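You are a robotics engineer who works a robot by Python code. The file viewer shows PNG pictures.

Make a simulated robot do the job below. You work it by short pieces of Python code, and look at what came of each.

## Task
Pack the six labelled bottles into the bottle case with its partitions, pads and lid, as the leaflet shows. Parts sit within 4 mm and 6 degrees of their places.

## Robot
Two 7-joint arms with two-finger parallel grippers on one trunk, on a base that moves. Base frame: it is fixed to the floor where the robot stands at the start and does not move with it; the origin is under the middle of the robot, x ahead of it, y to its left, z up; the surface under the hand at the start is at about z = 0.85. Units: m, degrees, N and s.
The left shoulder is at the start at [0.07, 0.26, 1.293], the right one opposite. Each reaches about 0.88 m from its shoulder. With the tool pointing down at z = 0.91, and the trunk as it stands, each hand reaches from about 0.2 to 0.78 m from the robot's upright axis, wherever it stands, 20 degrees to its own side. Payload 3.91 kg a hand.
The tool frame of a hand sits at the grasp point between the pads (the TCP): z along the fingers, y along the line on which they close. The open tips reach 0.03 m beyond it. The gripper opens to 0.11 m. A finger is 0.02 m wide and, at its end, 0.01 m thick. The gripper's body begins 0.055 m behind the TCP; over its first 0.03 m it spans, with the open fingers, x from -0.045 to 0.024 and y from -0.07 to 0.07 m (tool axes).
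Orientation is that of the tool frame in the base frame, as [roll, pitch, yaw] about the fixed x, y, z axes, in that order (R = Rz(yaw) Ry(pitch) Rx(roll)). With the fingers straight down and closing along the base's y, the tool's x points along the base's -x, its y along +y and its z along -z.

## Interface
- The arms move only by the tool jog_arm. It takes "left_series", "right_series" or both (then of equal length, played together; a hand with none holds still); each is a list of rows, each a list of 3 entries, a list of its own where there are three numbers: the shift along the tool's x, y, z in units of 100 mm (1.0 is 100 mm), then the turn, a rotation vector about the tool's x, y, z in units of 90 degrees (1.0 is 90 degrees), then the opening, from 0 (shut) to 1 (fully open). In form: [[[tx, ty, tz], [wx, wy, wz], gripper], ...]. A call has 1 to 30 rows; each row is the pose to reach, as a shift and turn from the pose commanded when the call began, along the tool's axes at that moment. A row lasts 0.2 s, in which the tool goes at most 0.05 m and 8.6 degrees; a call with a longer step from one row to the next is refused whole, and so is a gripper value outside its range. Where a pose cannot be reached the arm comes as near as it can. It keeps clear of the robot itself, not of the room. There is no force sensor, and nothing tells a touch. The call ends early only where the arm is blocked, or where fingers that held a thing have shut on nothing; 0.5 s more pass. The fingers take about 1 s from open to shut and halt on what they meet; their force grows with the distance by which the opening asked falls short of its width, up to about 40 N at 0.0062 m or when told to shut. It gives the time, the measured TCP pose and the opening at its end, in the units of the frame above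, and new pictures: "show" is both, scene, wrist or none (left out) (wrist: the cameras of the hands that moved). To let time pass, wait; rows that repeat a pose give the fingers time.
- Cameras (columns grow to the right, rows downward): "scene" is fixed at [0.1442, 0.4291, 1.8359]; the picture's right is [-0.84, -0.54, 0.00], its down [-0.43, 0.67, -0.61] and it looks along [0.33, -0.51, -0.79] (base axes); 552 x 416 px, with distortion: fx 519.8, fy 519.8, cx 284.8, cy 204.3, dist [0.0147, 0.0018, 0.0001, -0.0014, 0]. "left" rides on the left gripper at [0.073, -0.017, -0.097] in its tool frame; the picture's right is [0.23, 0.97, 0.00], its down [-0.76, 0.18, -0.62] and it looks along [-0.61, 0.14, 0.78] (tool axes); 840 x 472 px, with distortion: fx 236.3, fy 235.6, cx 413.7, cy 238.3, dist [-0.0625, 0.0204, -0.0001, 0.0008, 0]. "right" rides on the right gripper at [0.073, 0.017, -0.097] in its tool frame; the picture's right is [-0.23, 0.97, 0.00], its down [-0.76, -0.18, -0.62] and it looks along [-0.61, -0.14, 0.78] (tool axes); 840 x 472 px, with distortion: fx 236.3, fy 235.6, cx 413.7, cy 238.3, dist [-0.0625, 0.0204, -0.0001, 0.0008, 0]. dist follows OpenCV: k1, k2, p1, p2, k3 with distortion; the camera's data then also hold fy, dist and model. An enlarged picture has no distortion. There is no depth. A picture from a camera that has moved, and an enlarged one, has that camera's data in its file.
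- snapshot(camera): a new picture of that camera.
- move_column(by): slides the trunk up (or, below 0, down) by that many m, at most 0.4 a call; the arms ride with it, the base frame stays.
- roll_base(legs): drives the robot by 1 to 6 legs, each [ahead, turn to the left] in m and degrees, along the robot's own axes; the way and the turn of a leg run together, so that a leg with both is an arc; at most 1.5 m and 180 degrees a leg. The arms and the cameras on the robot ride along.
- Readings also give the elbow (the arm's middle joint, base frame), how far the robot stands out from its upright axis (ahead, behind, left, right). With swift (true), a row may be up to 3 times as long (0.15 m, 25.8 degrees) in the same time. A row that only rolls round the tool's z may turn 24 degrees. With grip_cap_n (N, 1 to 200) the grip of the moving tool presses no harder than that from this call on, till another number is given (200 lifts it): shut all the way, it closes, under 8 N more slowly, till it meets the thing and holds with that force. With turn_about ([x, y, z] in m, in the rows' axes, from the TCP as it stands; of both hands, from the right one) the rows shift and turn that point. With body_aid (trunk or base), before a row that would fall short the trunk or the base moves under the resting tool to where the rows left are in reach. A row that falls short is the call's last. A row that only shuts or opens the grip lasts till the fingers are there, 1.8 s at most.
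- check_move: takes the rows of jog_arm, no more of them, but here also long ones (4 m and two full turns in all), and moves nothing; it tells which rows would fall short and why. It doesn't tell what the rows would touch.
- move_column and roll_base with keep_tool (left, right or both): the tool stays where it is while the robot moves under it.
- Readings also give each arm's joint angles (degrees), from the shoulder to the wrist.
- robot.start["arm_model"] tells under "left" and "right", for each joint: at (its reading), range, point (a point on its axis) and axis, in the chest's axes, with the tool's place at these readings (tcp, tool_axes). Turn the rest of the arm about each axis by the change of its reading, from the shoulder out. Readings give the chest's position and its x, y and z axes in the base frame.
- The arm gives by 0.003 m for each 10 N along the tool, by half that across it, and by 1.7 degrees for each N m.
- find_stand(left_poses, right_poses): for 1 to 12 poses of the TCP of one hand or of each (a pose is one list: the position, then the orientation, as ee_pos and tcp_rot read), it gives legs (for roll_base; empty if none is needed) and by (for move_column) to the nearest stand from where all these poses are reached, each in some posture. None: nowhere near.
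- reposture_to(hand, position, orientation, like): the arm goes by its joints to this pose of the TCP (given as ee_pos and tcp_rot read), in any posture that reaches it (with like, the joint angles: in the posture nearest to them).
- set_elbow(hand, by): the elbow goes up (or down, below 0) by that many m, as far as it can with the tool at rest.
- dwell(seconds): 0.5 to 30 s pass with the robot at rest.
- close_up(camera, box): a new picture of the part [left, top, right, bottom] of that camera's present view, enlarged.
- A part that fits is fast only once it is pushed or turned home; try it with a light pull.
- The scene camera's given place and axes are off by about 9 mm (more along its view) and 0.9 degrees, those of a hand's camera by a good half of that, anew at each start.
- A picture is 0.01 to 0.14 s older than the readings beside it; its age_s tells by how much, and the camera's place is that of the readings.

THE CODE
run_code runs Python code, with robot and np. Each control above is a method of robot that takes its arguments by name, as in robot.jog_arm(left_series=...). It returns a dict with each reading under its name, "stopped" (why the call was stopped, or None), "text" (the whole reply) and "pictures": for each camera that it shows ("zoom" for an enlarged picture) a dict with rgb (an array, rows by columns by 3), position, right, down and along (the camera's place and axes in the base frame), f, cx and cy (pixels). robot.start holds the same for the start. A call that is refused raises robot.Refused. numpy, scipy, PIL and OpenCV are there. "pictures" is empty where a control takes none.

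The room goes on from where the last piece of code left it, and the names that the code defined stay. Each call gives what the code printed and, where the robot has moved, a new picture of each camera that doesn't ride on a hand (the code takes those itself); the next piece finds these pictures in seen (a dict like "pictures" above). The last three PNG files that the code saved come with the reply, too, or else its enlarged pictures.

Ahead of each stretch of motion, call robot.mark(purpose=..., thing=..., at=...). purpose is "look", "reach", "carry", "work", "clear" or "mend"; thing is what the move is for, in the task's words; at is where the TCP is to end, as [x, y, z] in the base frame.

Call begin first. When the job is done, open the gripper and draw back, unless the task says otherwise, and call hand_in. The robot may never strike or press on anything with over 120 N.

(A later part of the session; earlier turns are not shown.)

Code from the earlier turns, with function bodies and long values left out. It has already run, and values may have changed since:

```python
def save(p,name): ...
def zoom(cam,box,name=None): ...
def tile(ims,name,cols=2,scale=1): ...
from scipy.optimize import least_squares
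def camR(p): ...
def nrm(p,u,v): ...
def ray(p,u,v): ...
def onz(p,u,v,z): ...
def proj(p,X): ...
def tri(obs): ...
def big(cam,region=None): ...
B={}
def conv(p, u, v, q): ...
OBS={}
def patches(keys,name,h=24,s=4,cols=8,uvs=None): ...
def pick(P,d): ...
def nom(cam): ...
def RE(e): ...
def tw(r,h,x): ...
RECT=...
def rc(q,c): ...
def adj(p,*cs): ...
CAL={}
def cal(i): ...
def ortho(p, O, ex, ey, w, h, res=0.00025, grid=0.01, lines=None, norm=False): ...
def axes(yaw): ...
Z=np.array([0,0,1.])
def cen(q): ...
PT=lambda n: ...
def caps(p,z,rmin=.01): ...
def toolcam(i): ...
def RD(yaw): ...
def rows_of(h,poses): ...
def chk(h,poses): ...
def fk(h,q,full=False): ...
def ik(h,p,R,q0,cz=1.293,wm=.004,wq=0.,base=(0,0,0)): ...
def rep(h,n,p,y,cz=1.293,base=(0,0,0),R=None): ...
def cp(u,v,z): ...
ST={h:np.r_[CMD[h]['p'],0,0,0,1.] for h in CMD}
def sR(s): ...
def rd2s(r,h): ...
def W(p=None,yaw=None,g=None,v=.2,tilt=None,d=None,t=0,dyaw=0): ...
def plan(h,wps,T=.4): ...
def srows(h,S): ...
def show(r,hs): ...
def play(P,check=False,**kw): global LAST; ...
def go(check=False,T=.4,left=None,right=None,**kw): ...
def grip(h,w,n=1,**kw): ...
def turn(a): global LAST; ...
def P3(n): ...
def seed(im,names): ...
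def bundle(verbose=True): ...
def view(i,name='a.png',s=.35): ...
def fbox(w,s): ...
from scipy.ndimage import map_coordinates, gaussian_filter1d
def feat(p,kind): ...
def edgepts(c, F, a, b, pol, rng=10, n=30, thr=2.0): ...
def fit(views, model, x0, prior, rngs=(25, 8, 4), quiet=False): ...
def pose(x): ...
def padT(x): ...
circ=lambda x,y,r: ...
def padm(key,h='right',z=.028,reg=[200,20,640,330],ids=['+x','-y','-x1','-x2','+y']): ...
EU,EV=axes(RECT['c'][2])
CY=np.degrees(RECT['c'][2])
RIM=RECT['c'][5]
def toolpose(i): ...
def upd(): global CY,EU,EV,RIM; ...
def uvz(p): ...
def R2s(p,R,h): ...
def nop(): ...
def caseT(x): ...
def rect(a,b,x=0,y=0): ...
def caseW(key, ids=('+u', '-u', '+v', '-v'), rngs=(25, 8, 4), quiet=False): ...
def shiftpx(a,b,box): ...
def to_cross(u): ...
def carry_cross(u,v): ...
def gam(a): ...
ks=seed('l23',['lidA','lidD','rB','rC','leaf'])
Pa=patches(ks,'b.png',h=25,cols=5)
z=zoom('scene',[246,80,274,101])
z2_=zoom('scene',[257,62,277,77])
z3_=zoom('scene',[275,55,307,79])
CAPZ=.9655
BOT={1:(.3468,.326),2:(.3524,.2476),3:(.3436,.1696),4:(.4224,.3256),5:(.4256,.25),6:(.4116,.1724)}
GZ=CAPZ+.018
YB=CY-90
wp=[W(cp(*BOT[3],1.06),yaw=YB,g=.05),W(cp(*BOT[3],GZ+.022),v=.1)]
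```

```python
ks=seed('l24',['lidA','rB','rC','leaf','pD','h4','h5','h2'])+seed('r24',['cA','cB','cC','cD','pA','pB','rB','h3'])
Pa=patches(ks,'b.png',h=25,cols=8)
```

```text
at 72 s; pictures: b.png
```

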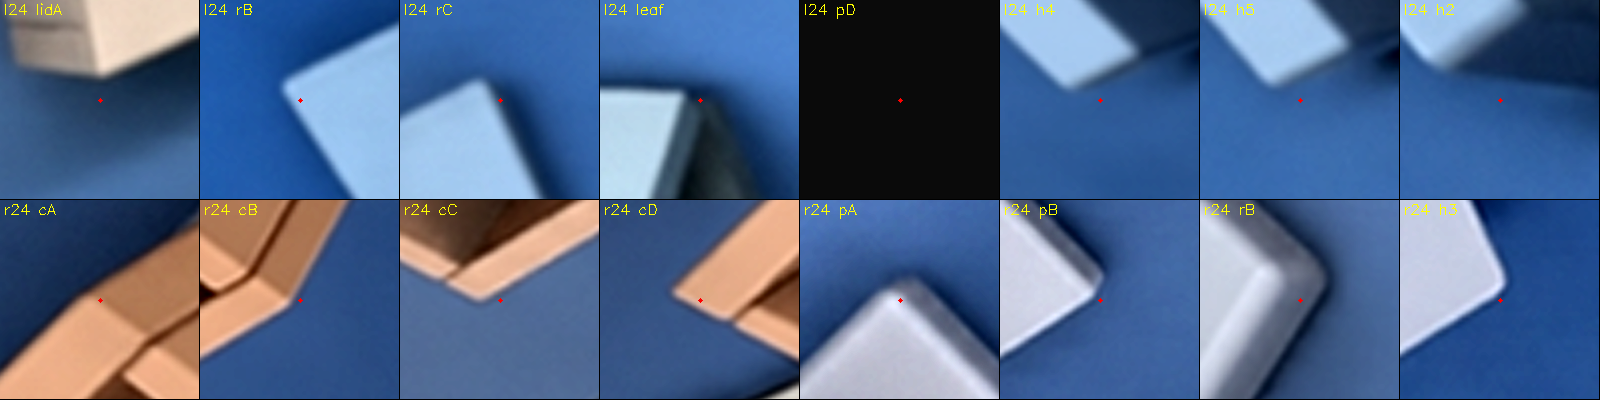

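```python
pick(Pa,dict(lidA=(102,77),rB=(280,87),rC=(483,77),leaf=(686,92),h4=(1068,91),h5=(1271,86),h2=(1433,70),cA=(88,291),cB=(289,304),cC=(478,302),cD=(671,294),pA=(895,285),pB=(1095,293),h3=(1507,286),**{'rB:r':(1282,269)}))
del OBS['l24','pD']
bundle(1); upd()
def capfit(c,F,C,r=.0138,rng=12):
    # edge points of the cap top's far half (the side away from the camera)
    a0=np.arctan2(*(C-c['position'])[[1,0]]); out=[]; s=np.arange(-rng,rng+.01,.25)
    for t in a0+np.linspace(-1.45,1.45,40):
        e=np.array([np.cos(t),np.sin(t),0]); q,q2=proj(c,[C+r*e,C+(r+.001)*e]); n=(q2-q)/np.linalg.norm(q2-q); G=q+s[:,None]*n
        pr=map_coordinates(F,[G[:,1],G[:,0]],order=1); g=-gaussian_filter1d(pr,4,order=1)*4; k=g.argmax()
        if g[k]>4 and 4<k<len(s)-5: out.append(G[k])
    return np.array(out).reshape(-1,2)
VIS={1:['s0','s23','l0','l23','l24','r0'],2:['s0','l0','l24'],3:['s23','l23','l24','r1'],4:['l0','l23','l24','r0'],5:['l0','l23','l24','l1'],6:['l0','l24','s1']}
E=[(b,cal(i),capfit(cal(i),feat(B[i],'blue'),cp(*BOT[b],CAPZ))) for b in VIS for i in VIS[b]]
def res(x): return np.concatenate([[np.linalg.norm(onz(c,*q,x[12])-cp(x[2*b-2],x[2*b-1],x[12]))-x[13] for q in P_] for b,c,P_ in E])*1000
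s=least_squares(res,np.r_[np.ravel([BOT[b] for b in range(1,7)]),CAPZ,.0138],loss='cauchy',f_scale=.3,x_scale=.001); print(s.x,np.median(np.abs(s.fun)))
for b in BOT: BOT[b]=tuple(s.x[2*b-2:2*b])
CAPZ,CAPR=s.x[12:]; GZ=CAPZ+.018
c=cal('r0'); C=cp(*BOT[1],.91); d=(C-c['position'])*[1,1,0]; d/=np.linalg.norm(d)
tile([ortho(c,C,np.cross(d,Z),Z,.08,.15,.00025,.01,norm=True),ortho(toolcam('r0'),[.0098,.06,0],[0,1,0],[0,0,-1],.04,.075,.000125,.005,norm=True)],'b.png')
```

```text
cost 33.60794752133301 239 []
('cam', 'scene') [ 0.0037 -0.0033  0.0007  0.0044  0.0154 -0.0076] +- [1.4 1.2 1.3 1.  1.2 1.2]
('cam', 'left') [-0.0033  0.0012  0.0054 -0.0055  0.0057  0.0029] +- [0.3 0.5 0.8 2.4 1.5 1.3]
('cam', 'right') [-0.0014  0.002   0.0037  0.0055 -0.0062 -0.0011] +- [0.2 0.4 0.7 0.9 1.1 1.2]
('st', 'l0') [ 0.0007 -0.0008 -0.0006  0.0006  0.0003 -0.0003] +- [0.6 0.7 0.7 1.4 1.  1. ]
('st', 'l1') [ 0.0012 -0.0002  0.0002 -0.0001  0.0021 -0.0012] +- [0.7 0.7 0.7 1.4 1.2 1. ]
('st', 'l23') [ 0.0004  0.0007 -0.0014  0.0003 -0.0015  0.0007] +- [0.7 0.8 0.8 1.4 1.2 1. ]
('st', 'l24') [ 0.0001 -0.0007  0.0013 -0.0009  0.0004  0.0008] +- [0.7 0.7 0.7 1.4 1.1 1. ]
('st', 'r0') [ 0.0001 -0.0002  0.0006  0.     -0.0008  0.0002] +- [0.5 0.5 0.6 1.  0.9 0.8]
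('st', 'r1') [ 0.0004  0.0003  0.0001 -0.0003 -0.001  -0.0001] +- [0.5 0.6 0.6 1.  0.9 0.8]
('st', 'r2') [-0.0004  0.0003  0.     -0.0004  0.0002 -0.0001] +- [0.9 0.7 0.8 1.4 1.3 1.1]
('st', 'r24') [-0.0003  0.0002  0.0004  0.0003  0.0012 -0.0006] +- [0.7 0.6 0.6 1.1 1.1 0.9]
('st', 'r6') [ 0.0004 -0.     -0.001   0.0006  0.      0.0008] +- [0.5 0.6 0.6 1.  0.9 0.8]
('rect', 'c') [ 0.386  -0.12    0.3311  0.1752  0.1176  0.9767] +- [0.5 0.4 1.4 0.3 0.2 0.8]
('rect', 'lid') [0.4385 0.287  0.3388 0.1839 0.1258 0.8862] +- [0.7 0.7 1.4 0.4 0.3 0.9]
('rect', 'p1') [0.2852 0.2049 0.1457 0.167  0.1094 0.8529] +- [0.6 0.7 1.7 0.4 0.2 0.9]
('rect', 'p2') [ 0.5165 -0.6108  0.7359  0.1669  0.1092  0.8529] +- [0.8 0.9 1.6 0.3 0.2 0.9]
('rect', 'p') [ 0.3861 -0.1199  0.3316  0.2092  0.1516  0.8537] +- [0.5 0.5 1.4 0.4 0.3 0.9]
('fin', 0) [0.0098 0.0009 0.03  ] +- [0.1 0.3 0.6]
[0.3471 0.3261 0.3531 0.2476 0.3439 0.1695 0.4235 0.326  0.4272 0.2501 0.4126 0.1718 0.9644 0.0139] 0.11688936610163535
at 72 s; pictures: b.png
```

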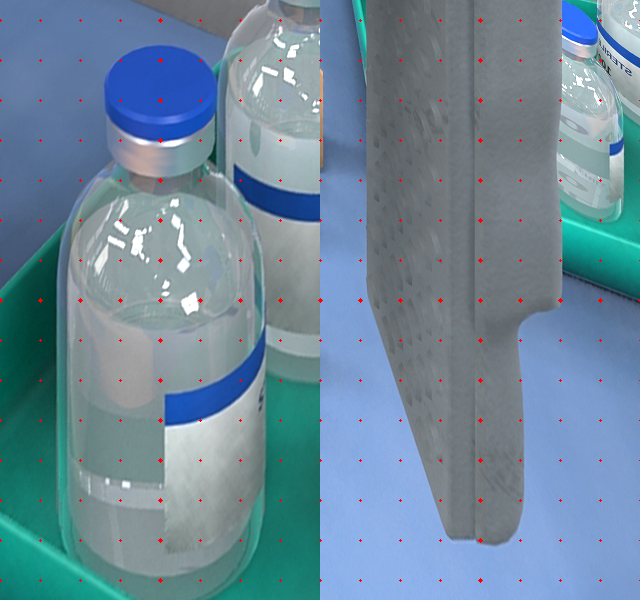

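```python
GZ=CAPZ+.015; YB=CY-90
p,R=toolpose('l24'); offL=p-ST['left'][:3]; print(offL)
wp=[W(cp(*BOT[3],1.05)-offL,yaw=YB,g=.046),W(cp(*BOT[3],GZ)-offL,v=.1)]
r=go(left=wp)
def capT(key,C0=(0,0,.015),free=False):
    # cap's top in the tool frame
    c=toolcam(key);F=feat(B[key],'blue');C=np.array(C0,float)
    for rng in(45,12,6):
        P_=capfit(c,F,C,CAPR,rng)
        def res(x): return np.r_[[(np.linalg.norm(onz(c,*q,x[2])-x)-CAPR)*1000 for q in P_],(x[2]-C0[2])/(.01 if free else .0002)]
        s=least_squares(res,C,loss='cauchy',f_scale=.2,x_scale=.001); C=s.x
    print('cap in tool',C*1000,len(P_),np.median(np.abs(s.fun)).round(2)); return C
B['l25']=big('left'); C=capT('l25'); capT('l25',free=True); p,R=toolpose('l25'); print(uvz(p),uvz(r['left_ee_pos']))
view('l25',s=.3)
tile([ortho(toolcam('l25'),[0,0,.015],[0,1,0],[1,0,0],.08,.06,.0001,.005,lines=[circ(C[1],C[0],CAPR)],norm=True)],'b.png',1)
```

```text
[-0.0001  0.0002  0.0008]
left t 75.0 at [0.6551 0.1543 0.9782] yaw/tilt [-71.2   -0.03   0.09] w 0.0464 err mm [-1.2  2.4 -0.5] q [  90   27 -124   72  -58   10   81]
cap in tool [-1.4298  0.3649 15.0017] 40 0.07
cap in tool [-2.9624  0.688  16.9448] 40 0.08
[0.3449 0.1707 0.9792] [0.3436 0.172  0.9782]
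at 75 s; pictures: scene, a.png, b.png
```

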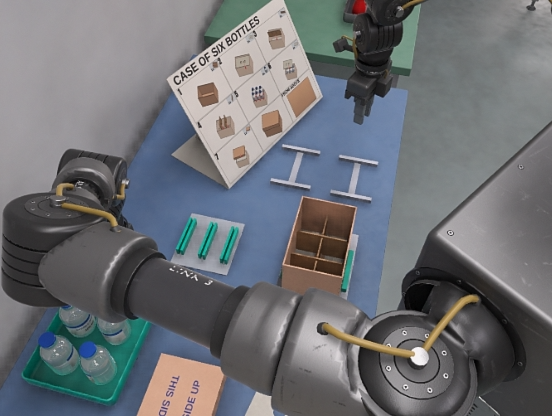

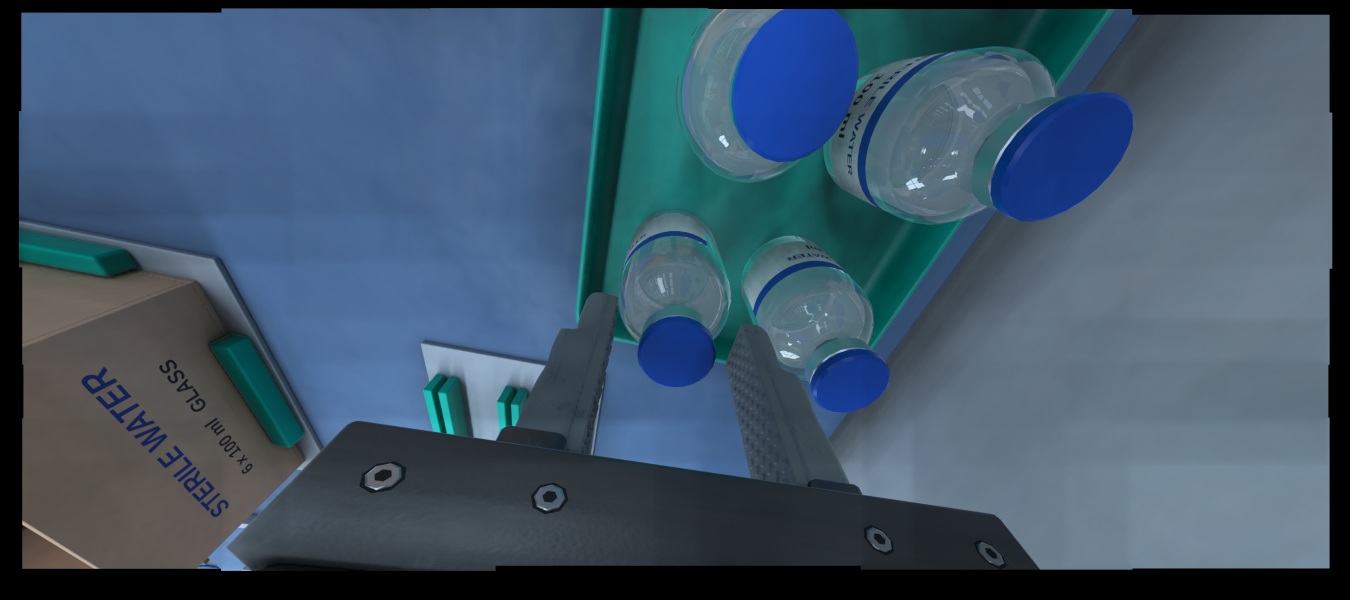

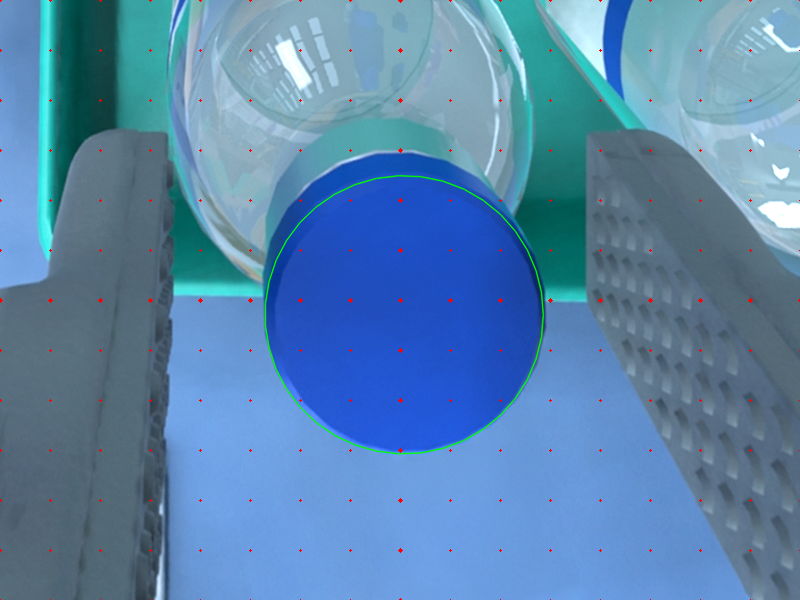

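```python
offL=offL+.0014*EV-.0003*EU
CELL={1:(-.0287,-.0574),2:(.0287,-.0574),3:(-.0287,0),4:(.0287,0),5:(-.0287,.0574),6:(.0287,.0574)}
r=grip('left',0,grip_cap_n=25)
def carry_b(b,c,C):
    u,v=CELL[c]; v-=C[0]; bu,bv=BOT[b]
    return [W(d=.02*Z,v=.07),W(cp(bu-.004,bv-.004,1.05)-offL,v=.16),W(cp(.6*bu+.4*u,.6*bv+.4*v,1.125)-offL),W(cp(u,v,1.125)-offL),W(cp(u,v,1.109)-offL,v=.06)]
wp=carry_b(3,1,C); go(True,left=wp,T=.6)
B['l26']=big('left',[320,150,500,320]); C=capT('l26'); nop()
```

```text
left t 76.8 at [0.6556 0.1539 0.9779] yaw/tilt [-71.2    0.06   0.13] w 0.0267 err mm [-0.7  2.  -0.8] q [  90   27 -124   72  -58   10   81]
19 rows: every row is in reach
cap in tool [-1.3144 -0.2568 15.0032] 38 0.08
at 77 s; pictures: scene, n.png
```

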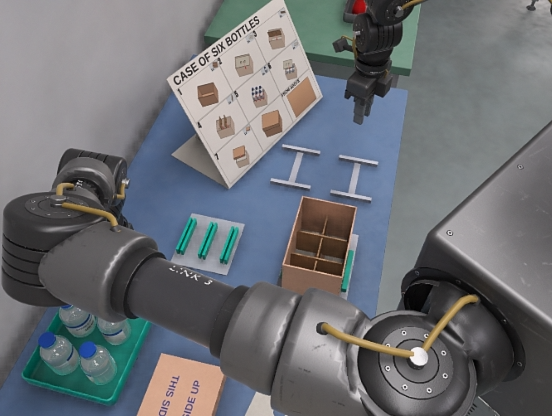

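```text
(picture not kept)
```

```python
robot.mark(purpose='carry',thing='first bottle',at=cp(*CELL[1],.988).tolist())
r=go(left=wp,T=.6)
B['l27']=big('left'); C=capT('l27'); p,R=caseW('l27'); print('bottle foot',uvz(p+R@(C+[0,0,.111])),CELL[1])
def rside(key):
    B[key]=big('right',[0,130,400,350])
    for k in('position','right','down','along'): B[key][k]=B['r24'][k]
    CAL['st',key]=CAL['st','r24']; return cal(key)
c=rside('r27')
def side(c,O,w=.1,h=.18,res=.00025,lines=None):
    d=(O-c['position'])*[1,1,0]; d/=np.linalg.norm(d); return ortho(c,O,np.cross(d,Z),Z,w,h,res,.01,lines=lines,norm=True)
view('l27',s=.3)
tile([side(c,cp(*CELL[1],1.02)),ortho(cal('l27'),cp(0,-.02,RIM+.02),-EV,EU,.18,.18,.00025,.01,lines=[circ(-CELL[1][1]-.02,CELL[1][0],.0272)],norm=True)],'b.png')
```

```text
left t 81.4 at [ 0.3768 -0.1825  1.1095] yaw/tilt [-71.3    0.06   0.13] w 0.0267 err mm [-1.2  1.2  1.3] q [ 102  -14 -106   95  -70   10  142]
cap in tool [-1.2961 -0.4309 15.0038] 31 0.1
edges [('+u', 26, -0.0, 0.2), ('-u', 22, -0.1, 0.3), ('-v', 16, 0.0, 0.0)]
shift [ 0.2443 -0.5134  0.2925] [ 0.0039  0.0016 -0.1012] tool uvz [-0.0287 -0.0565  1.109 ] yaw rel -89.95 tilt [-0.0482  0.1589]
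bottle foot [-0.0295 -0.0578  0.983 ] (-0.0287, -0.0574)
at 81 s; pictures: scene, a.png, b.png
```

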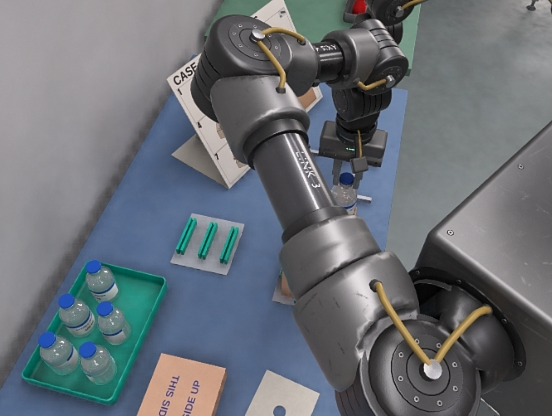

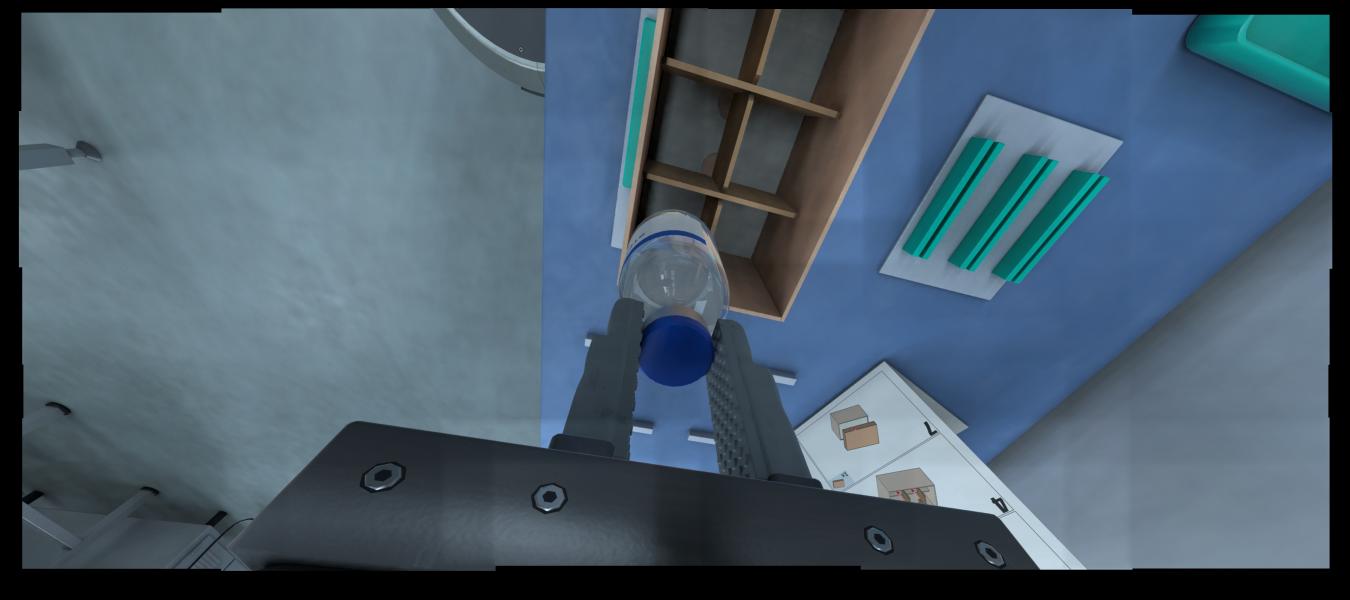

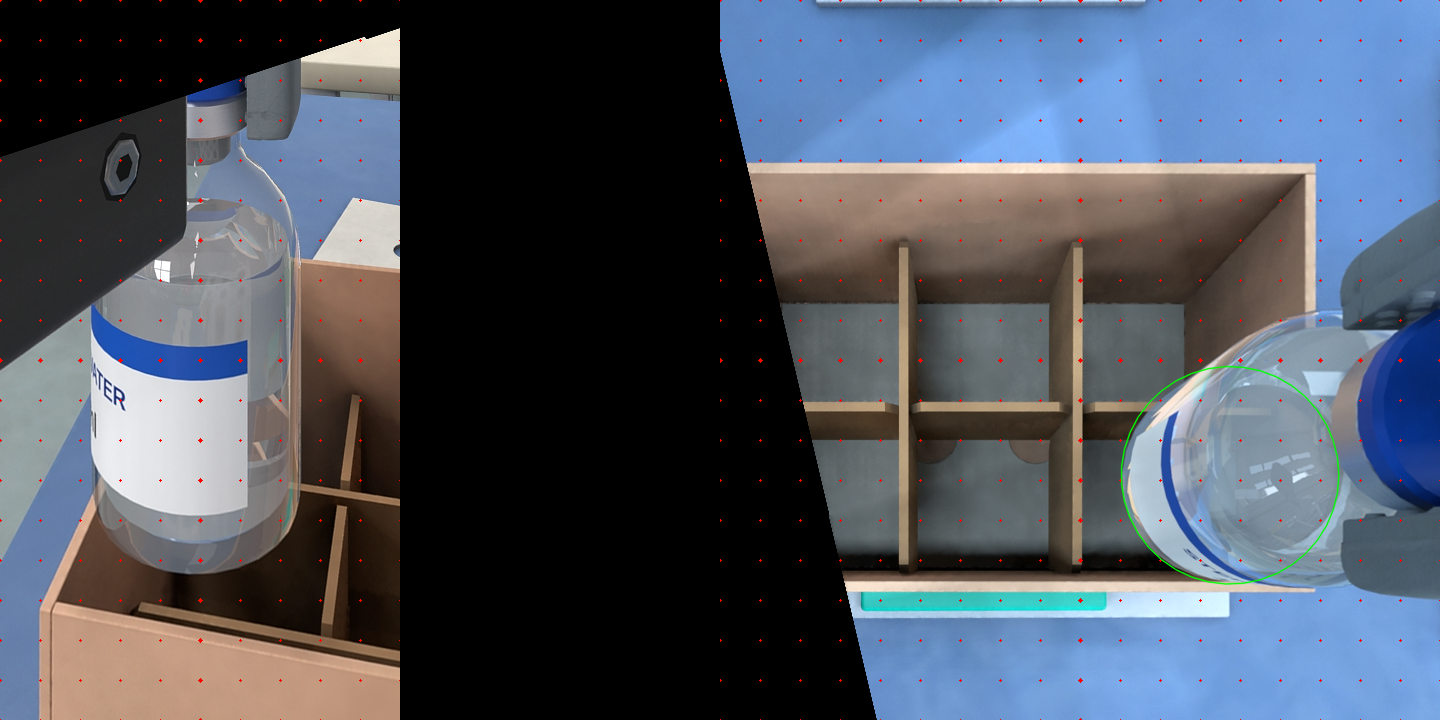

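```python
print('body shift in hand',shiftpx('l26','l27',(2130,720,2350,850)))
def lower_b(c,p,R,C,zend):
    e=(cp(*CELL[c],0)-(p+R@(C+[0,0,.09])))*[1,1,0]; print('corr',e@EU*1000,e@EV*1000)
    return [W(d=e-.003*Z,t=.2),W(d=-.008*Z,v=.03),W(d=-.034*Z,v=.07),W(d=-.014*Z,v=.035),W(d=-.052*Z,v=.08),W(d=-(p[2]-zend-.111)*Z,v=.022)]
r=go(left=lower_b(1,p,R,C,.9875))
B['l28']=big('left'); C=capT('l28'); p,R=caseW('l28',('+u','-u','-v')); print('cap',uvz(p+R@C))
c=rside('r28')
tile([side(c,cp(*CELL[1],.97),h=.14),ortho(cal('l28'),cp(0,-.02,RIM),-EV,EU,.18,.14,.00025,.01,norm=True)],'b.png')
```

```text
Traceback (most recent call last):
  File "code55", line 2, in <module>
    print('body shift in hand',shiftpx('l26','l27',(2130,720,2350,850)))
                               ~~~~~~~^^^^^^^^^^^^^^^^^^^^^^^^^^^^^^^^^
  File "code35", line 7, in shiftpx
    M=np.eye(2,3,dtype=np.float32); cc,M=cv2.findTransformECC(cv2.GaussianBlur(A,(0,0),2),cv2.GaussianBlur(Bb,(0,0),2),M,cv2.MOTION_TRANSLATION,(3,200,1e-6)); return M[:,2],round(cc,3)
                                         ~~~~~~~~~~~~~~~~~~~~^^^^^^^^^^^^^^^^^^^^^^^^^^^^^^^^^^^^^^^^^^^^^^^^^^^^^^^^^^^^^^^^^^^^^^^^^^^^^^^^^^^^^^^^^^^^^^^^
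cv2.error: OpenCV(4.12.0) /io/opencv/modules/video/src/ecc.cpp:589: error: (-7:Iterations do not converge) The algorithm stopped before its convergence. The correlation is going to be minimized. Images may be uncorrelated or non-overlapped in function 'findTransformECC'
at 81 s; pictures: none, as the robot has not moved
```

```python
def band(key,r=.026):
    # the blue band's place on the side facing the camera, as tool x (band at tool z ~0.07)
    a=ortho(toolcam(key),[.028,0,.072],[0,1,0],[1,0,0],.02,.02,.0001,None).astype(float)
    b=np.clip(a[...,2]-a[...,0]-45,0,None)[:,60:140].sum(1)
    return None if b.sum()<500 else round(28-((b*np.arange(200)).sum()/b.sum()-100)*.1,2)
print(band('l25'),band('l27')); assert abs(band('l25')-band('l27'))<.6
def lower_b(c,p,R,C,zend):
    e=(cp(*CELL[c],0)-(p+R@(C+[0,0,.09])))*[1,1,0]; print('corr',e@EU*1000,e@EV*1000)
    return [W(d=e-.003*Z,t=.2),W(d=-.008*Z,v=.03),W(d=-.034*Z,v=.07),W(d=-.014*Z,v=.035),W(d=-.052*Z,v=.08),W(d=-(p[2]-zend-.111)*Z,v=.022)]
r=go(left=lower_b(1,p,R,C,.9875))
B['l28']=big('left'); C=capT('l28'); p,R=caseW('l28',('+u','-u','-v')); print('cap',uvz(p+R@C))
c=rside('r28')
tile([side(c,cp(*CELL[1],.97),h=.14),ortho(cal('l28'),cp(0,-.02,RIM),-EV,EU,.18,.14,.00025,.01,norm=True)],'b.png')
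```

```text
31.07 25.46
Traceback (most recent call last):
  File "code56", line 7, in <module>
    print(band('l25'),band('l27')); assert abs(band('l25')-band('l27'))<.6
                                           ^^^^^^^^^^^^^^^^^^^^^^^^^^^^^^^
AssertionError
at 81 s; pictures: none, as the robot has not moved
```

```python
tile([ortho(toolcam(k),[.01,0,.072],[0,1,0],[1,0,0],.07,.07,.000125,.005) for k in('l25','l27')],'b.png')
```

```text
at 81 s; pictures: b.png
```

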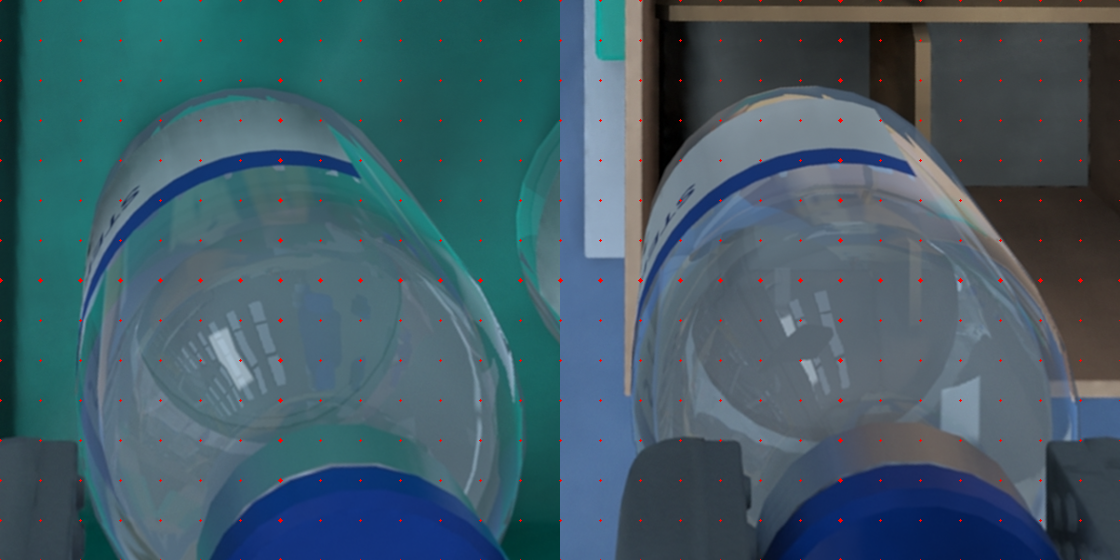

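```python
def lower_b(c,p,R,C,zend):
    e=(cp(*CELL[c],0)-(p+R@(C+[0,0,.09])))*[1,1,0]; print('corr',e@EU*1000,e@EV*1000)
    return [W(d=e-.003*Z,t=.2),W(d=-.008*Z,v=.03),W(d=-.034*Z,v=.07),W(d=-.014*Z,v=.035),W(d=-.052*Z,v=.08),W(d=-(p[2]-zend-.111)*Z,v=.022)]
r=go(left=lower_b(1,p,R,C,.9875))
B['l28']=big('left'); C=capT('l28'); p,R=caseW('l28',('+u','-u','-v')); print('cap',uvz(p+R@C))
c=rside('r28')
tile([side(c,cp(*CELL[1],.97),h=.14),ortho(cal('l28'),cp(0,-.02,RIM),-EV,EU,.18,.14,.00025,.01,norm=True)],'b.png')
```

```text
corr 0.7791753265042046 0.4195292075905172
left t 84.6 at [ 0.3775 -0.1823  0.9873] yaw/tilt [-71.1    0.09   0.03] w 0.0267 err mm [-1.1  0.7  0.6] q [  89  -16 -117   86  -63    1  136]
cap in tool [-1.3789 -0.2676 15.003 ] 39 0.07
edges [('+u', 23, 0.0, 0.0), ('-u', 16, -0.0, 0.5), ('-v', 16, -0.1, 0.1)]
shift [ 0.3705  0.1139 -0.0007] [ 0.0068  0.0025 -0.2341] tool uvz [-0.0274 -0.0568  0.9886] yaw rel -89.89 tilt [-0.0539  0.1298]
cap [-0.0277 -0.0582  0.9736]
at 85 s; pictures: scene, b.png
```

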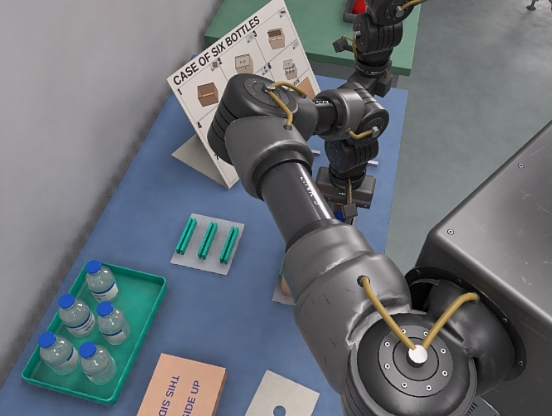

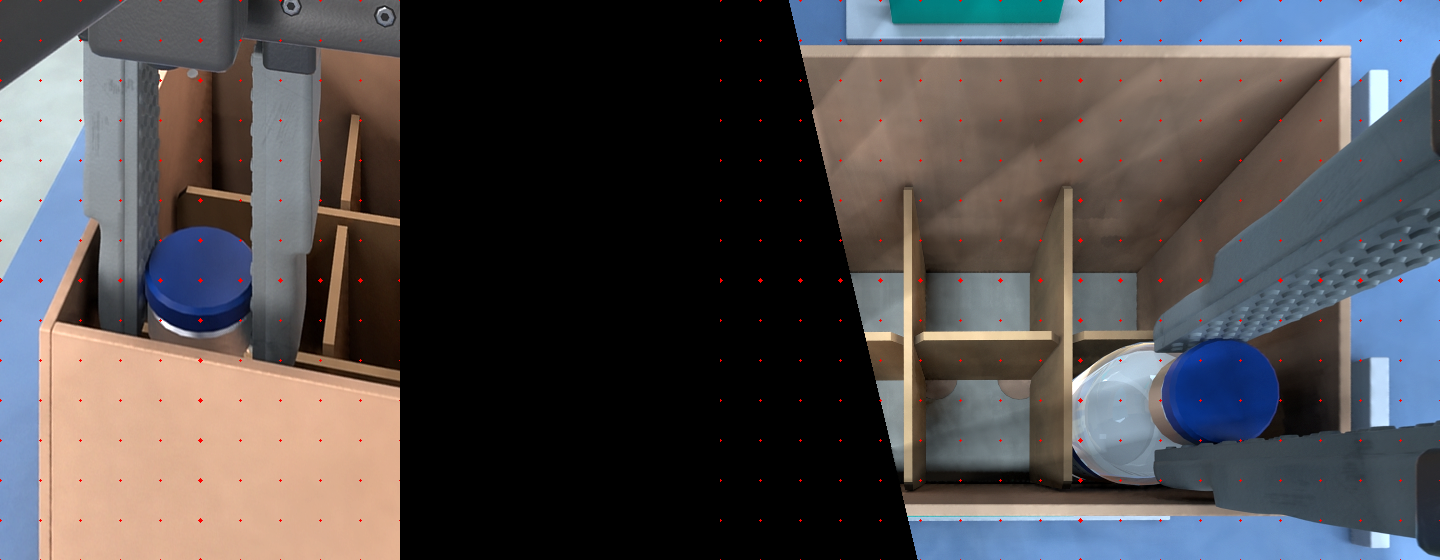

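```python
def to_bottle(b):
    here=ST['left'][:3].copy(); bu,bv=BOT[b]
    return [W(d=.022*Z,v=.08),W(d=.028*Z,v=.15),W(cp(bu,bv,1.035)-offL,g=.046),W(cp(bu,bv,GZ)-offL,v=.1)]
def drop_feat(keep=()):
    for k in list(B):
        if k not in keep:
            for kk in [x for x in B[k] if x.startswith('_')]: del B[k][kk]
robot.mark(purpose='clear',thing='first bottle',at=cp(*CELL[1],.988).tolist())
r=grip('left',.0318)
B['l29']=big('left',[320,150,500,320]); C=capT('l29')
robot.mark(purpose='reach',thing='second bottle',at=cp(*BOT[6],GZ).tolist())
wp=to_bottle(6); go(True,left=wp); r=go(left=wp)
B['l30']=big('left',[300,90,520,330]); C=capT('l30')
c=rside('r30'); drop_feat()
tile([ortho(toolcam('l30'),[0,0,.015],[0,1,0],[1,0,0],.08,.07,.00015,.005,norm=True),ortho(c,cp(0,0,.9736),-EV,EU,.2,.14,.0003,.01,norm=True)],'b.png')
```

```text
left t 85.8 at [ 0.3778 -0.1823  0.9862] yaw/tilt [-71.1    0.09   0.03] w 0.0313 err mm [-0.8  0.7 -0.5] q [  88  -16 -117   86  -63    1  136]
cap in tool [-0.3499 -1.4519 15.0005] 40 0.03
20 rows: every row is in reach
left t 90.2 at [0.7207 0.176  0.9795] yaw/tilt [-71.1    0.03  -0.09] w 0.0454 err mm [-0.5  0.8  0.8] q [  87   21 -126   46  -59   22   66]
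cap in tool [ 0.6938  0.0339 15.0008] 40 0.06
at 90 s; pictures: scene, b.png
```

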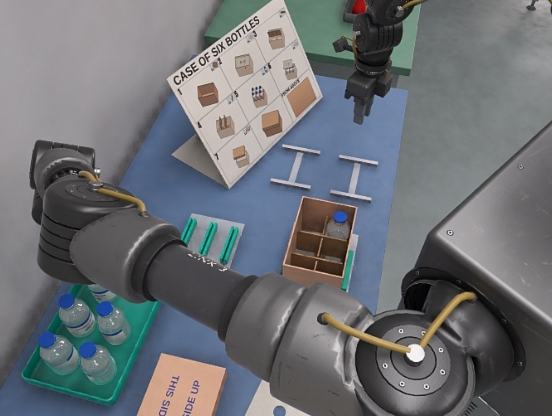

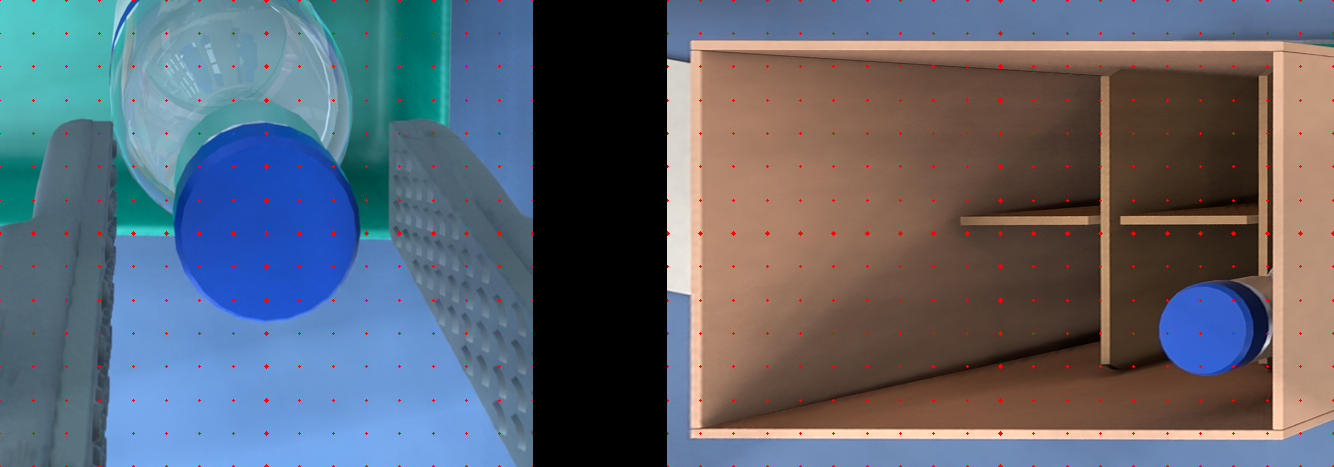

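```python
B['s30']=big('scene',[260,180,380,320])
def captri(keys,uv,z=.972):
    C=cp(*uv,z)
    for rng in(20,8):
        E=[(cal(k),capfit(cal(k),feat(B[k],'blue'),C,CAPR,rng)) for k in keys]
        s=least_squares(lambda x:np.concatenate([[np.linalg.norm(onz(c,*q,x[2])-x)-CAPR for q in P_] for c,P_ in E])*1000,C,loss='cauchy',f_scale=.3,x_scale=.001); C=s.x
    print('cap',uvz(C),[len(e[1]) for e in E],np.median(np.abs(s.fun)).round(2)); return C
captri(['s30','r30'],CELL[1]); captri(['l28','r28'],CELL[1])
tile([side(cal('r28'),cp(*CELL[1],.97),h=.07,w=.07,res=.000125),side(cal('r30'),cp(*CELL[1],.97),h=.07,w=.07,res=.000125)],'b.png')
```

```text
cap [-0.0292 -0.0578  0.9709] [40, 40] 0.22
cap [-0.0279 -0.058   0.9738] [39, 39] 0.16
at 90 s; pictures: b.png
```

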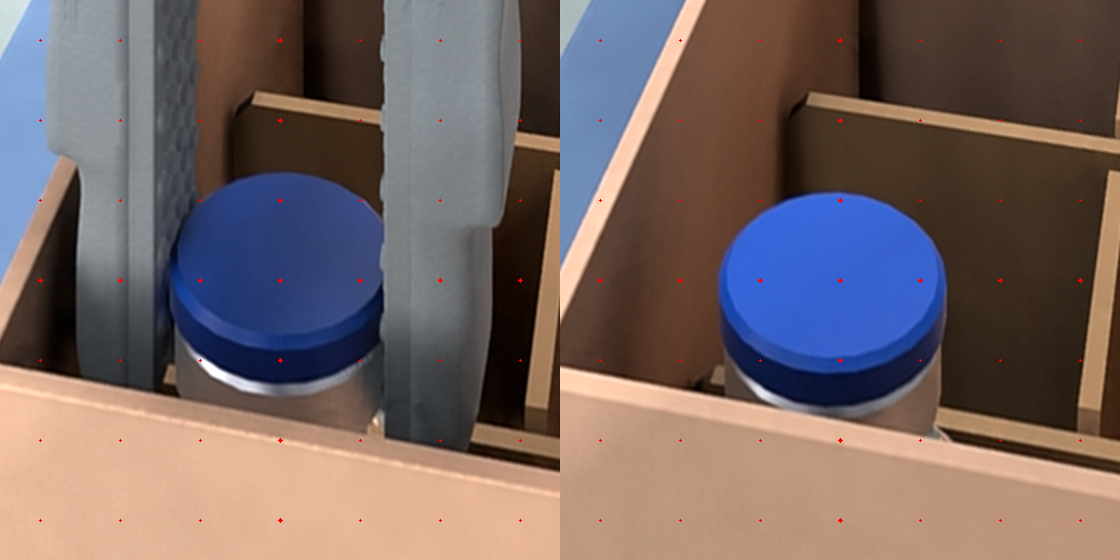

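```python
NAMES={1:'first',2:'second',3:'third',4:'fourth',5:'fifth',6:'sixth'}
N=[30]
def fetch(b,c,C):
    N[0]+=1; k=f'l{N[0]}'; kr=f'r{N[0]}'
    grip('left',0)
    robot.mark(purpose='carry',thing=NAMES[c]+' bottle',at=cp(*CELL[c],.985).tolist())
    wp=carry_b(b,c,C); S=plan('left',wp,.6); t=robot.check_move(left_series=srows('left',S))['text']; assert 'every row' in t,t
    go(left=wp,T=.6)
    B[k]=big('left'); C=capT(k); p,R=caseW(k,('+u','-u','-v')); print('bottle foot',uvz(p+R@(C+[0,0,.111])),CELL[c])
    cc=rside(kr); drop_feat()
    tile([side(cc,cp(*CELL[c],1.02),w=.14,h=.14),ortho(toolcam(k),[.01,0,.072],[0,1,0],[1,0,0],.07,.07,.000125,.005),ortho(cal(k),cp(0,0,.932),-EV,EU,.196,.196,.00035,.01,norm=True)],'b.png',3)
    return p,R,C
p,R,C=fetch(6,2,C)
```

```text
left t 92.1 at [0.7206 0.1759 0.9794] yaw/tilt [-71.1    0.03  -0.09] w 0.0264 err mm [-0.6  0.7  0.7] q [  87   20 -126   46  -59   22   66]
left t 96.3 at [ 0.4335 -0.1659  1.1085] yaw/tilt [-71.1    0.13  -0.06] w 0.0264 err mm [0.6 1.1 0.3] q [ 102   -9 -109   90  -70   12  132]
cap in tool [ 0.6679 -0.5779 15.0025] 27 0.1
edges [('+u', 19, -0.0, 0.2), ('-u', 19, -0.0, 0.2), ('-v', 19, -0.0, 0.2)]
shift [-0.4552  0.3244  0.2497] [ 0.0008 -0.0013 -0.2222] tool uvz [ 0.0299 -0.0595  1.109 ] yaw rel -89.85 tilt [0.0786 0.0214]
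bottle foot [ 0.0293 -0.0587  0.983 ] (0.0287, -0.0574)
at 96 s; pictures: scene, b.png
```

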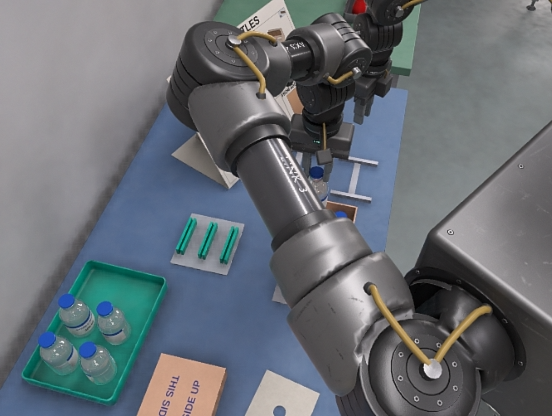

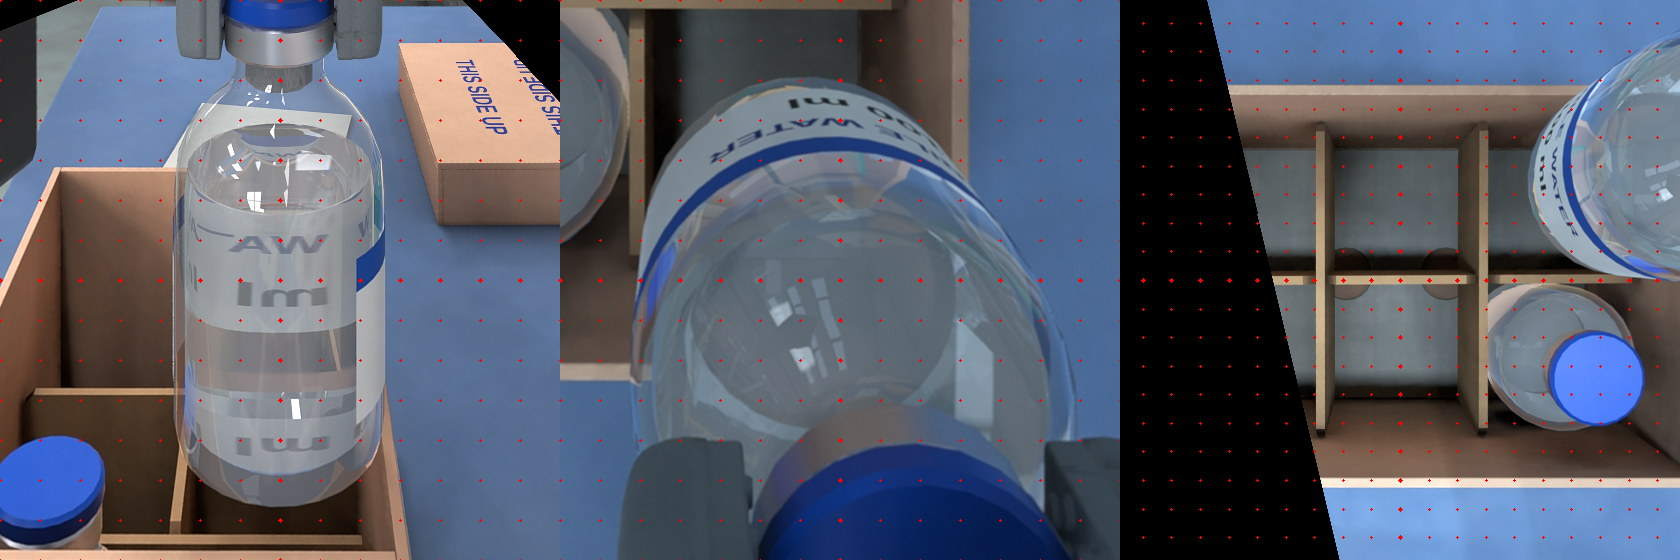

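```python
def setdown(c,p,R,C):
    N[0]+=1; k=f'l{N[0]}'
    go(left=lower_b(c,p,R,C,.9848))
    B[k]=big('left'); C2=capT(k); p,R=caseW(k,('+u','-u','-v')); q=uvz(p+R@C2); print('cap',q); drop_feat()
    assert q[2]<.9725 and np.abs(C2-C).max()<.001,'not seated'
def nextb(c,b):
    N[0]+=1; k=f'l{N[0]}'; kr=f'r{N[0]}'; ks=f's{N[0]}'
    robot.mark(purpose='clear',thing=NAMES[c]+' bottle',at=cp(*CELL[c],.985).tolist())
    grip('left',.0318)
    robot.mark(purpose='reach',thing=NAMES[c+1]+' bottle',at=cp(*BOT[b],GZ).tolist())
    wp=to_bottle(b); t=robot.check_move(left_series=srows('left',plan('left',wp)))['text']; assert 'every row' in t,t
    go(left=wp)
    B[k]=big('left',[300,90,520,330]); C=capT(k)
    cc=rside(kr); B[ks]=big('scene',[260,180,380,320])
    tile([ortho(toolcam(k),[.01,0,.072],[0,1,0],[1,0,0],.07,.07,.000125,.005),ortho(cc,cp(0,0,.971),-EV,EU,.2,.14,.0003,.01,norm=True)],'b.png'); drop_feat()
    return C
setdown(2,p,R,C)
offL=offL-.0008*EV
C=nextb(2,2)
```

```text
corr -0.6044268508987402 1.280429616548623
left t 99.6 at [ 0.4325 -0.1647  0.9862] yaw/tilt [-71.1    0.03  -0.09] w 0.0264 err mm [0.6 1.3 2.2] q [  89  -12 -118   81  -63    3  128]
cap in tool [ 0.5977 -0.4677 15.0037] 38 0.08
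edges [('+u', 15, -0.0, 0.0), ('-u', 16, -0.1, 0.1), ('-v', 22, -0.0, 0.0)]
shift [-0.2544 -0.4786  0.244 ] [ 0.0028 -0.0037 -0.2908] tool uvz [ 0.0296 -0.0582  0.9867] yaw rel -89.79 tilt [-0.024  -0.0839]
cap [ 0.0292 -0.0576  0.9717]
left t 101.7 at [ 0.4321 -0.1654  0.986 ] yaw/tilt [-71.1    0.03  -0.09] w 0.0312 err mm [0.2 0.6 2. ] q [  89  -12 -118   81  -63    3  127]
left t 105.9 at [0.6404 0.2307 0.9798] yaw/tilt [-70.7   -0.09  -0.03] w 0.0442 err mm [0.3 2.4 1.1] q [  92   38 -125   80  -56    7   77]
cap in tool [-0.1214 -1.6024 15.0005] 40 0.03
at 106 s; pictures: scene, b.png
```

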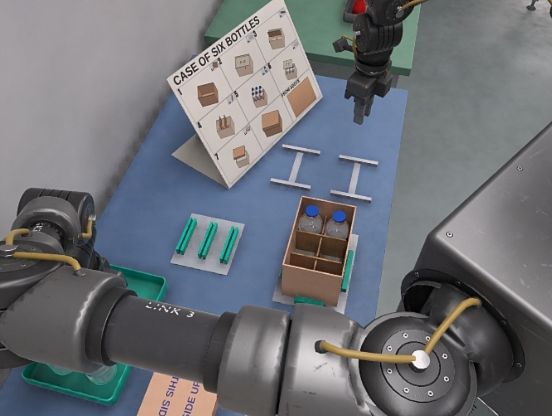

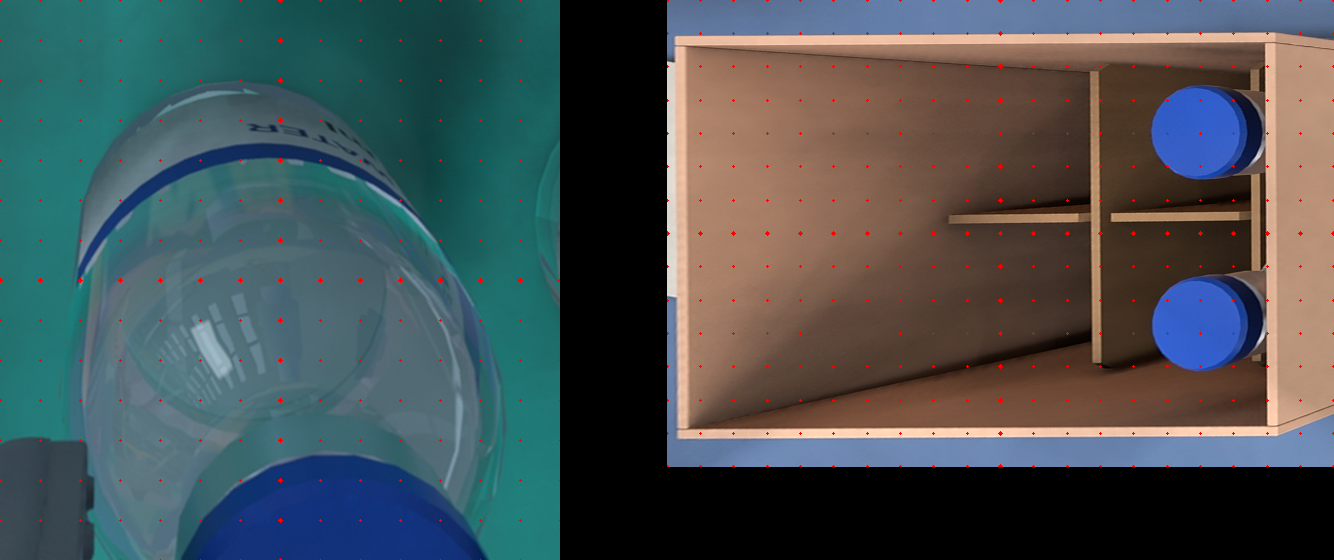

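```python
def caseS(key,ids=('+u','-u','-v','+v')):
    a,b=RECT['c'][4]/2,RECT['c'][3]/2; O=cp(0,0,RIM)
    def model(x):
        R=RE([0,0,np.degrees(x[2])]); f=lambda u,v:O+x[0]*EU+x[1]*EV+R@(u*EU+v*EV)
        return {'+u':(f(a,-b),f(a,b),1),'+v':(f(a-.005,b-.003),f(-a+.005,b-.003),-1),'-u':(f(-a,b),f(-a,-b),1),'-v':(f(-a,-b),f(a,-b),1)}
    x=fit([(cal(key),feat(B[key],'red'),ids)],model,np.zeros(3),[.01,.01,.05],(8,4,3)); print(key,x[:2]*1000,np.degrees(x[2])); return x
for k in('s2','s22','s30',f's{N[0]}'): xs=caseS(k)
for k in('r24','r30',f'r{N[0]}'): caseS(k,('+u','-u'))
```

```text
edges [('+u', 30, -0.3, 0.3), ('-u', 30, -0.4, 0.4), ('-v', 30, -0.5, 0.5), ('+v', 30, -0.3, 0.3)]
s2 [0.0791 0.1718] 0.0016452100503022793
edges [('+u', 30, -0.5, 0.5), ('-u', 30, -0.5, 0.5), ('-v', 30, -0.3, 0.3), ('+v', 30, -0.2, 0.2)]
s22 [0.131 0.348] -0.22495047163305895
edges [('+u', 30, -0.2, 0.2), ('-u', 30, -0.3, 0.3), ('-v', 30, -0.3, 0.3), ('+v', 30, -0.2, 0.2)]
s30 [-0.6884  0.2184] -0.22330674580691096
edges [('+u', 30, -0.2, 0.2), ('-u', 30, -0.3, 0.3), ('-v', 30, -0.3, 0.3), ('+v', 30, -0.2, 0.2)]
s33 [ 0.9241 -0.3242] 0.17249180410465534
edges [('+u', 30, -0.0, 0.2), ('-u', 30, -0.2, 0.2)]
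r24 [-0.0381  0.0001] -0.08169886277751691
edges [('+u', 30, 0.0, 0.1), ('-u', 30, -0.0, 0.2)]
r30 [-1.461   0.0029] -0.11560768310372634
edges [('+u', 29, 0.0, 0.2), ('-u', 29, 0.3, 0.3)]
r33 [0.1056 0.0006] 0.3334687791554407
at 106 s; pictures: none, as the robot has not moved
```

```python
def fetch(b,c,C):
    N[0]+=1; k=f'l{N[0]}'; kr=f'r{N[0]}'
    s=ST['left'].copy(); dy=C[1]+.0004
    if abs(dy)>.0007:
        s[:3]+=dy*EU; s[6]=.036/.11; s2=s.copy(); s2[6]=0; play({'left':[s,s2]})
    else: grip('left',0)
    assert .024<LAST['left_gripper_width']<.028
    robot.mark(purpose='carry',thing=NAMES[c]+' bottle',at=cp(*CELL[c],.985).tolist())
    wp=carry_b(b,c,C); S=plan('left',wp,.6); t=robot.check_move(left_series=srows('left',S))['text']; assert 'every row' in t,t
    go(left=wp,T=.6)
    B[k]=big('left'); C=capT(k); p,R=caseW(k,('+u','-u','-v')+(('+v',) if c>2 else ())); print('bottle foot',uvz(p+R@(C+[0,0,.111])),CELL[c])
    cc=rside(kr); drop_feat()
    tile([side(cc,cp(*CELL[c],1.02),w=.14,h=.14),ortho(toolcam(k),[.01,0,.072],[0,1,0],[1,0,0],.07,.07,.000125,.005),ortho(cal(k),cp(0,0,.932),-EV,EU,.196,.196,.00035,.01,norm=True)],'b.png',3)
    return p,R,C
p,R,C=fetch(2,3,C)
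```

```text
left t 107.1 at [0.6388 0.2288 0.9786] yaw/tilt [-70.7   -0.13   0.06] w 0.027 err mm [-0.1  0.9 -0.1] q [  92   38 -125   80  -56    7   77]
left t 111.3 at [ 0.3584 -0.1295  1.1083] yaw/tilt [-70.7   -0.13   0.06] w 0.027 err mm [-1.1  0.4  0.1] q [ 101   -7 -104  109  -71    5  150]
cap in tool [ 0.2799 -0.3806 15.0023] 33 0.07
edges [('+u', 27, 0.0, 0.0), ('-u', 21, 0.0, 0.2), ('+v', 30, -0.2, 0.5)]
shift [ 2.7119 -0.7429  0.1118] [ 0.0015 -0.0002  0.0774] tool uvz [-0.0295  0.0001  1.109 ] yaw rel -89.87 tilt [-0.0982 -0.0694]
bottle foot [-0.0298  0.0001  0.983 ] (-0.0287, 0)
at 111 s; pictures: scene, b.png
```

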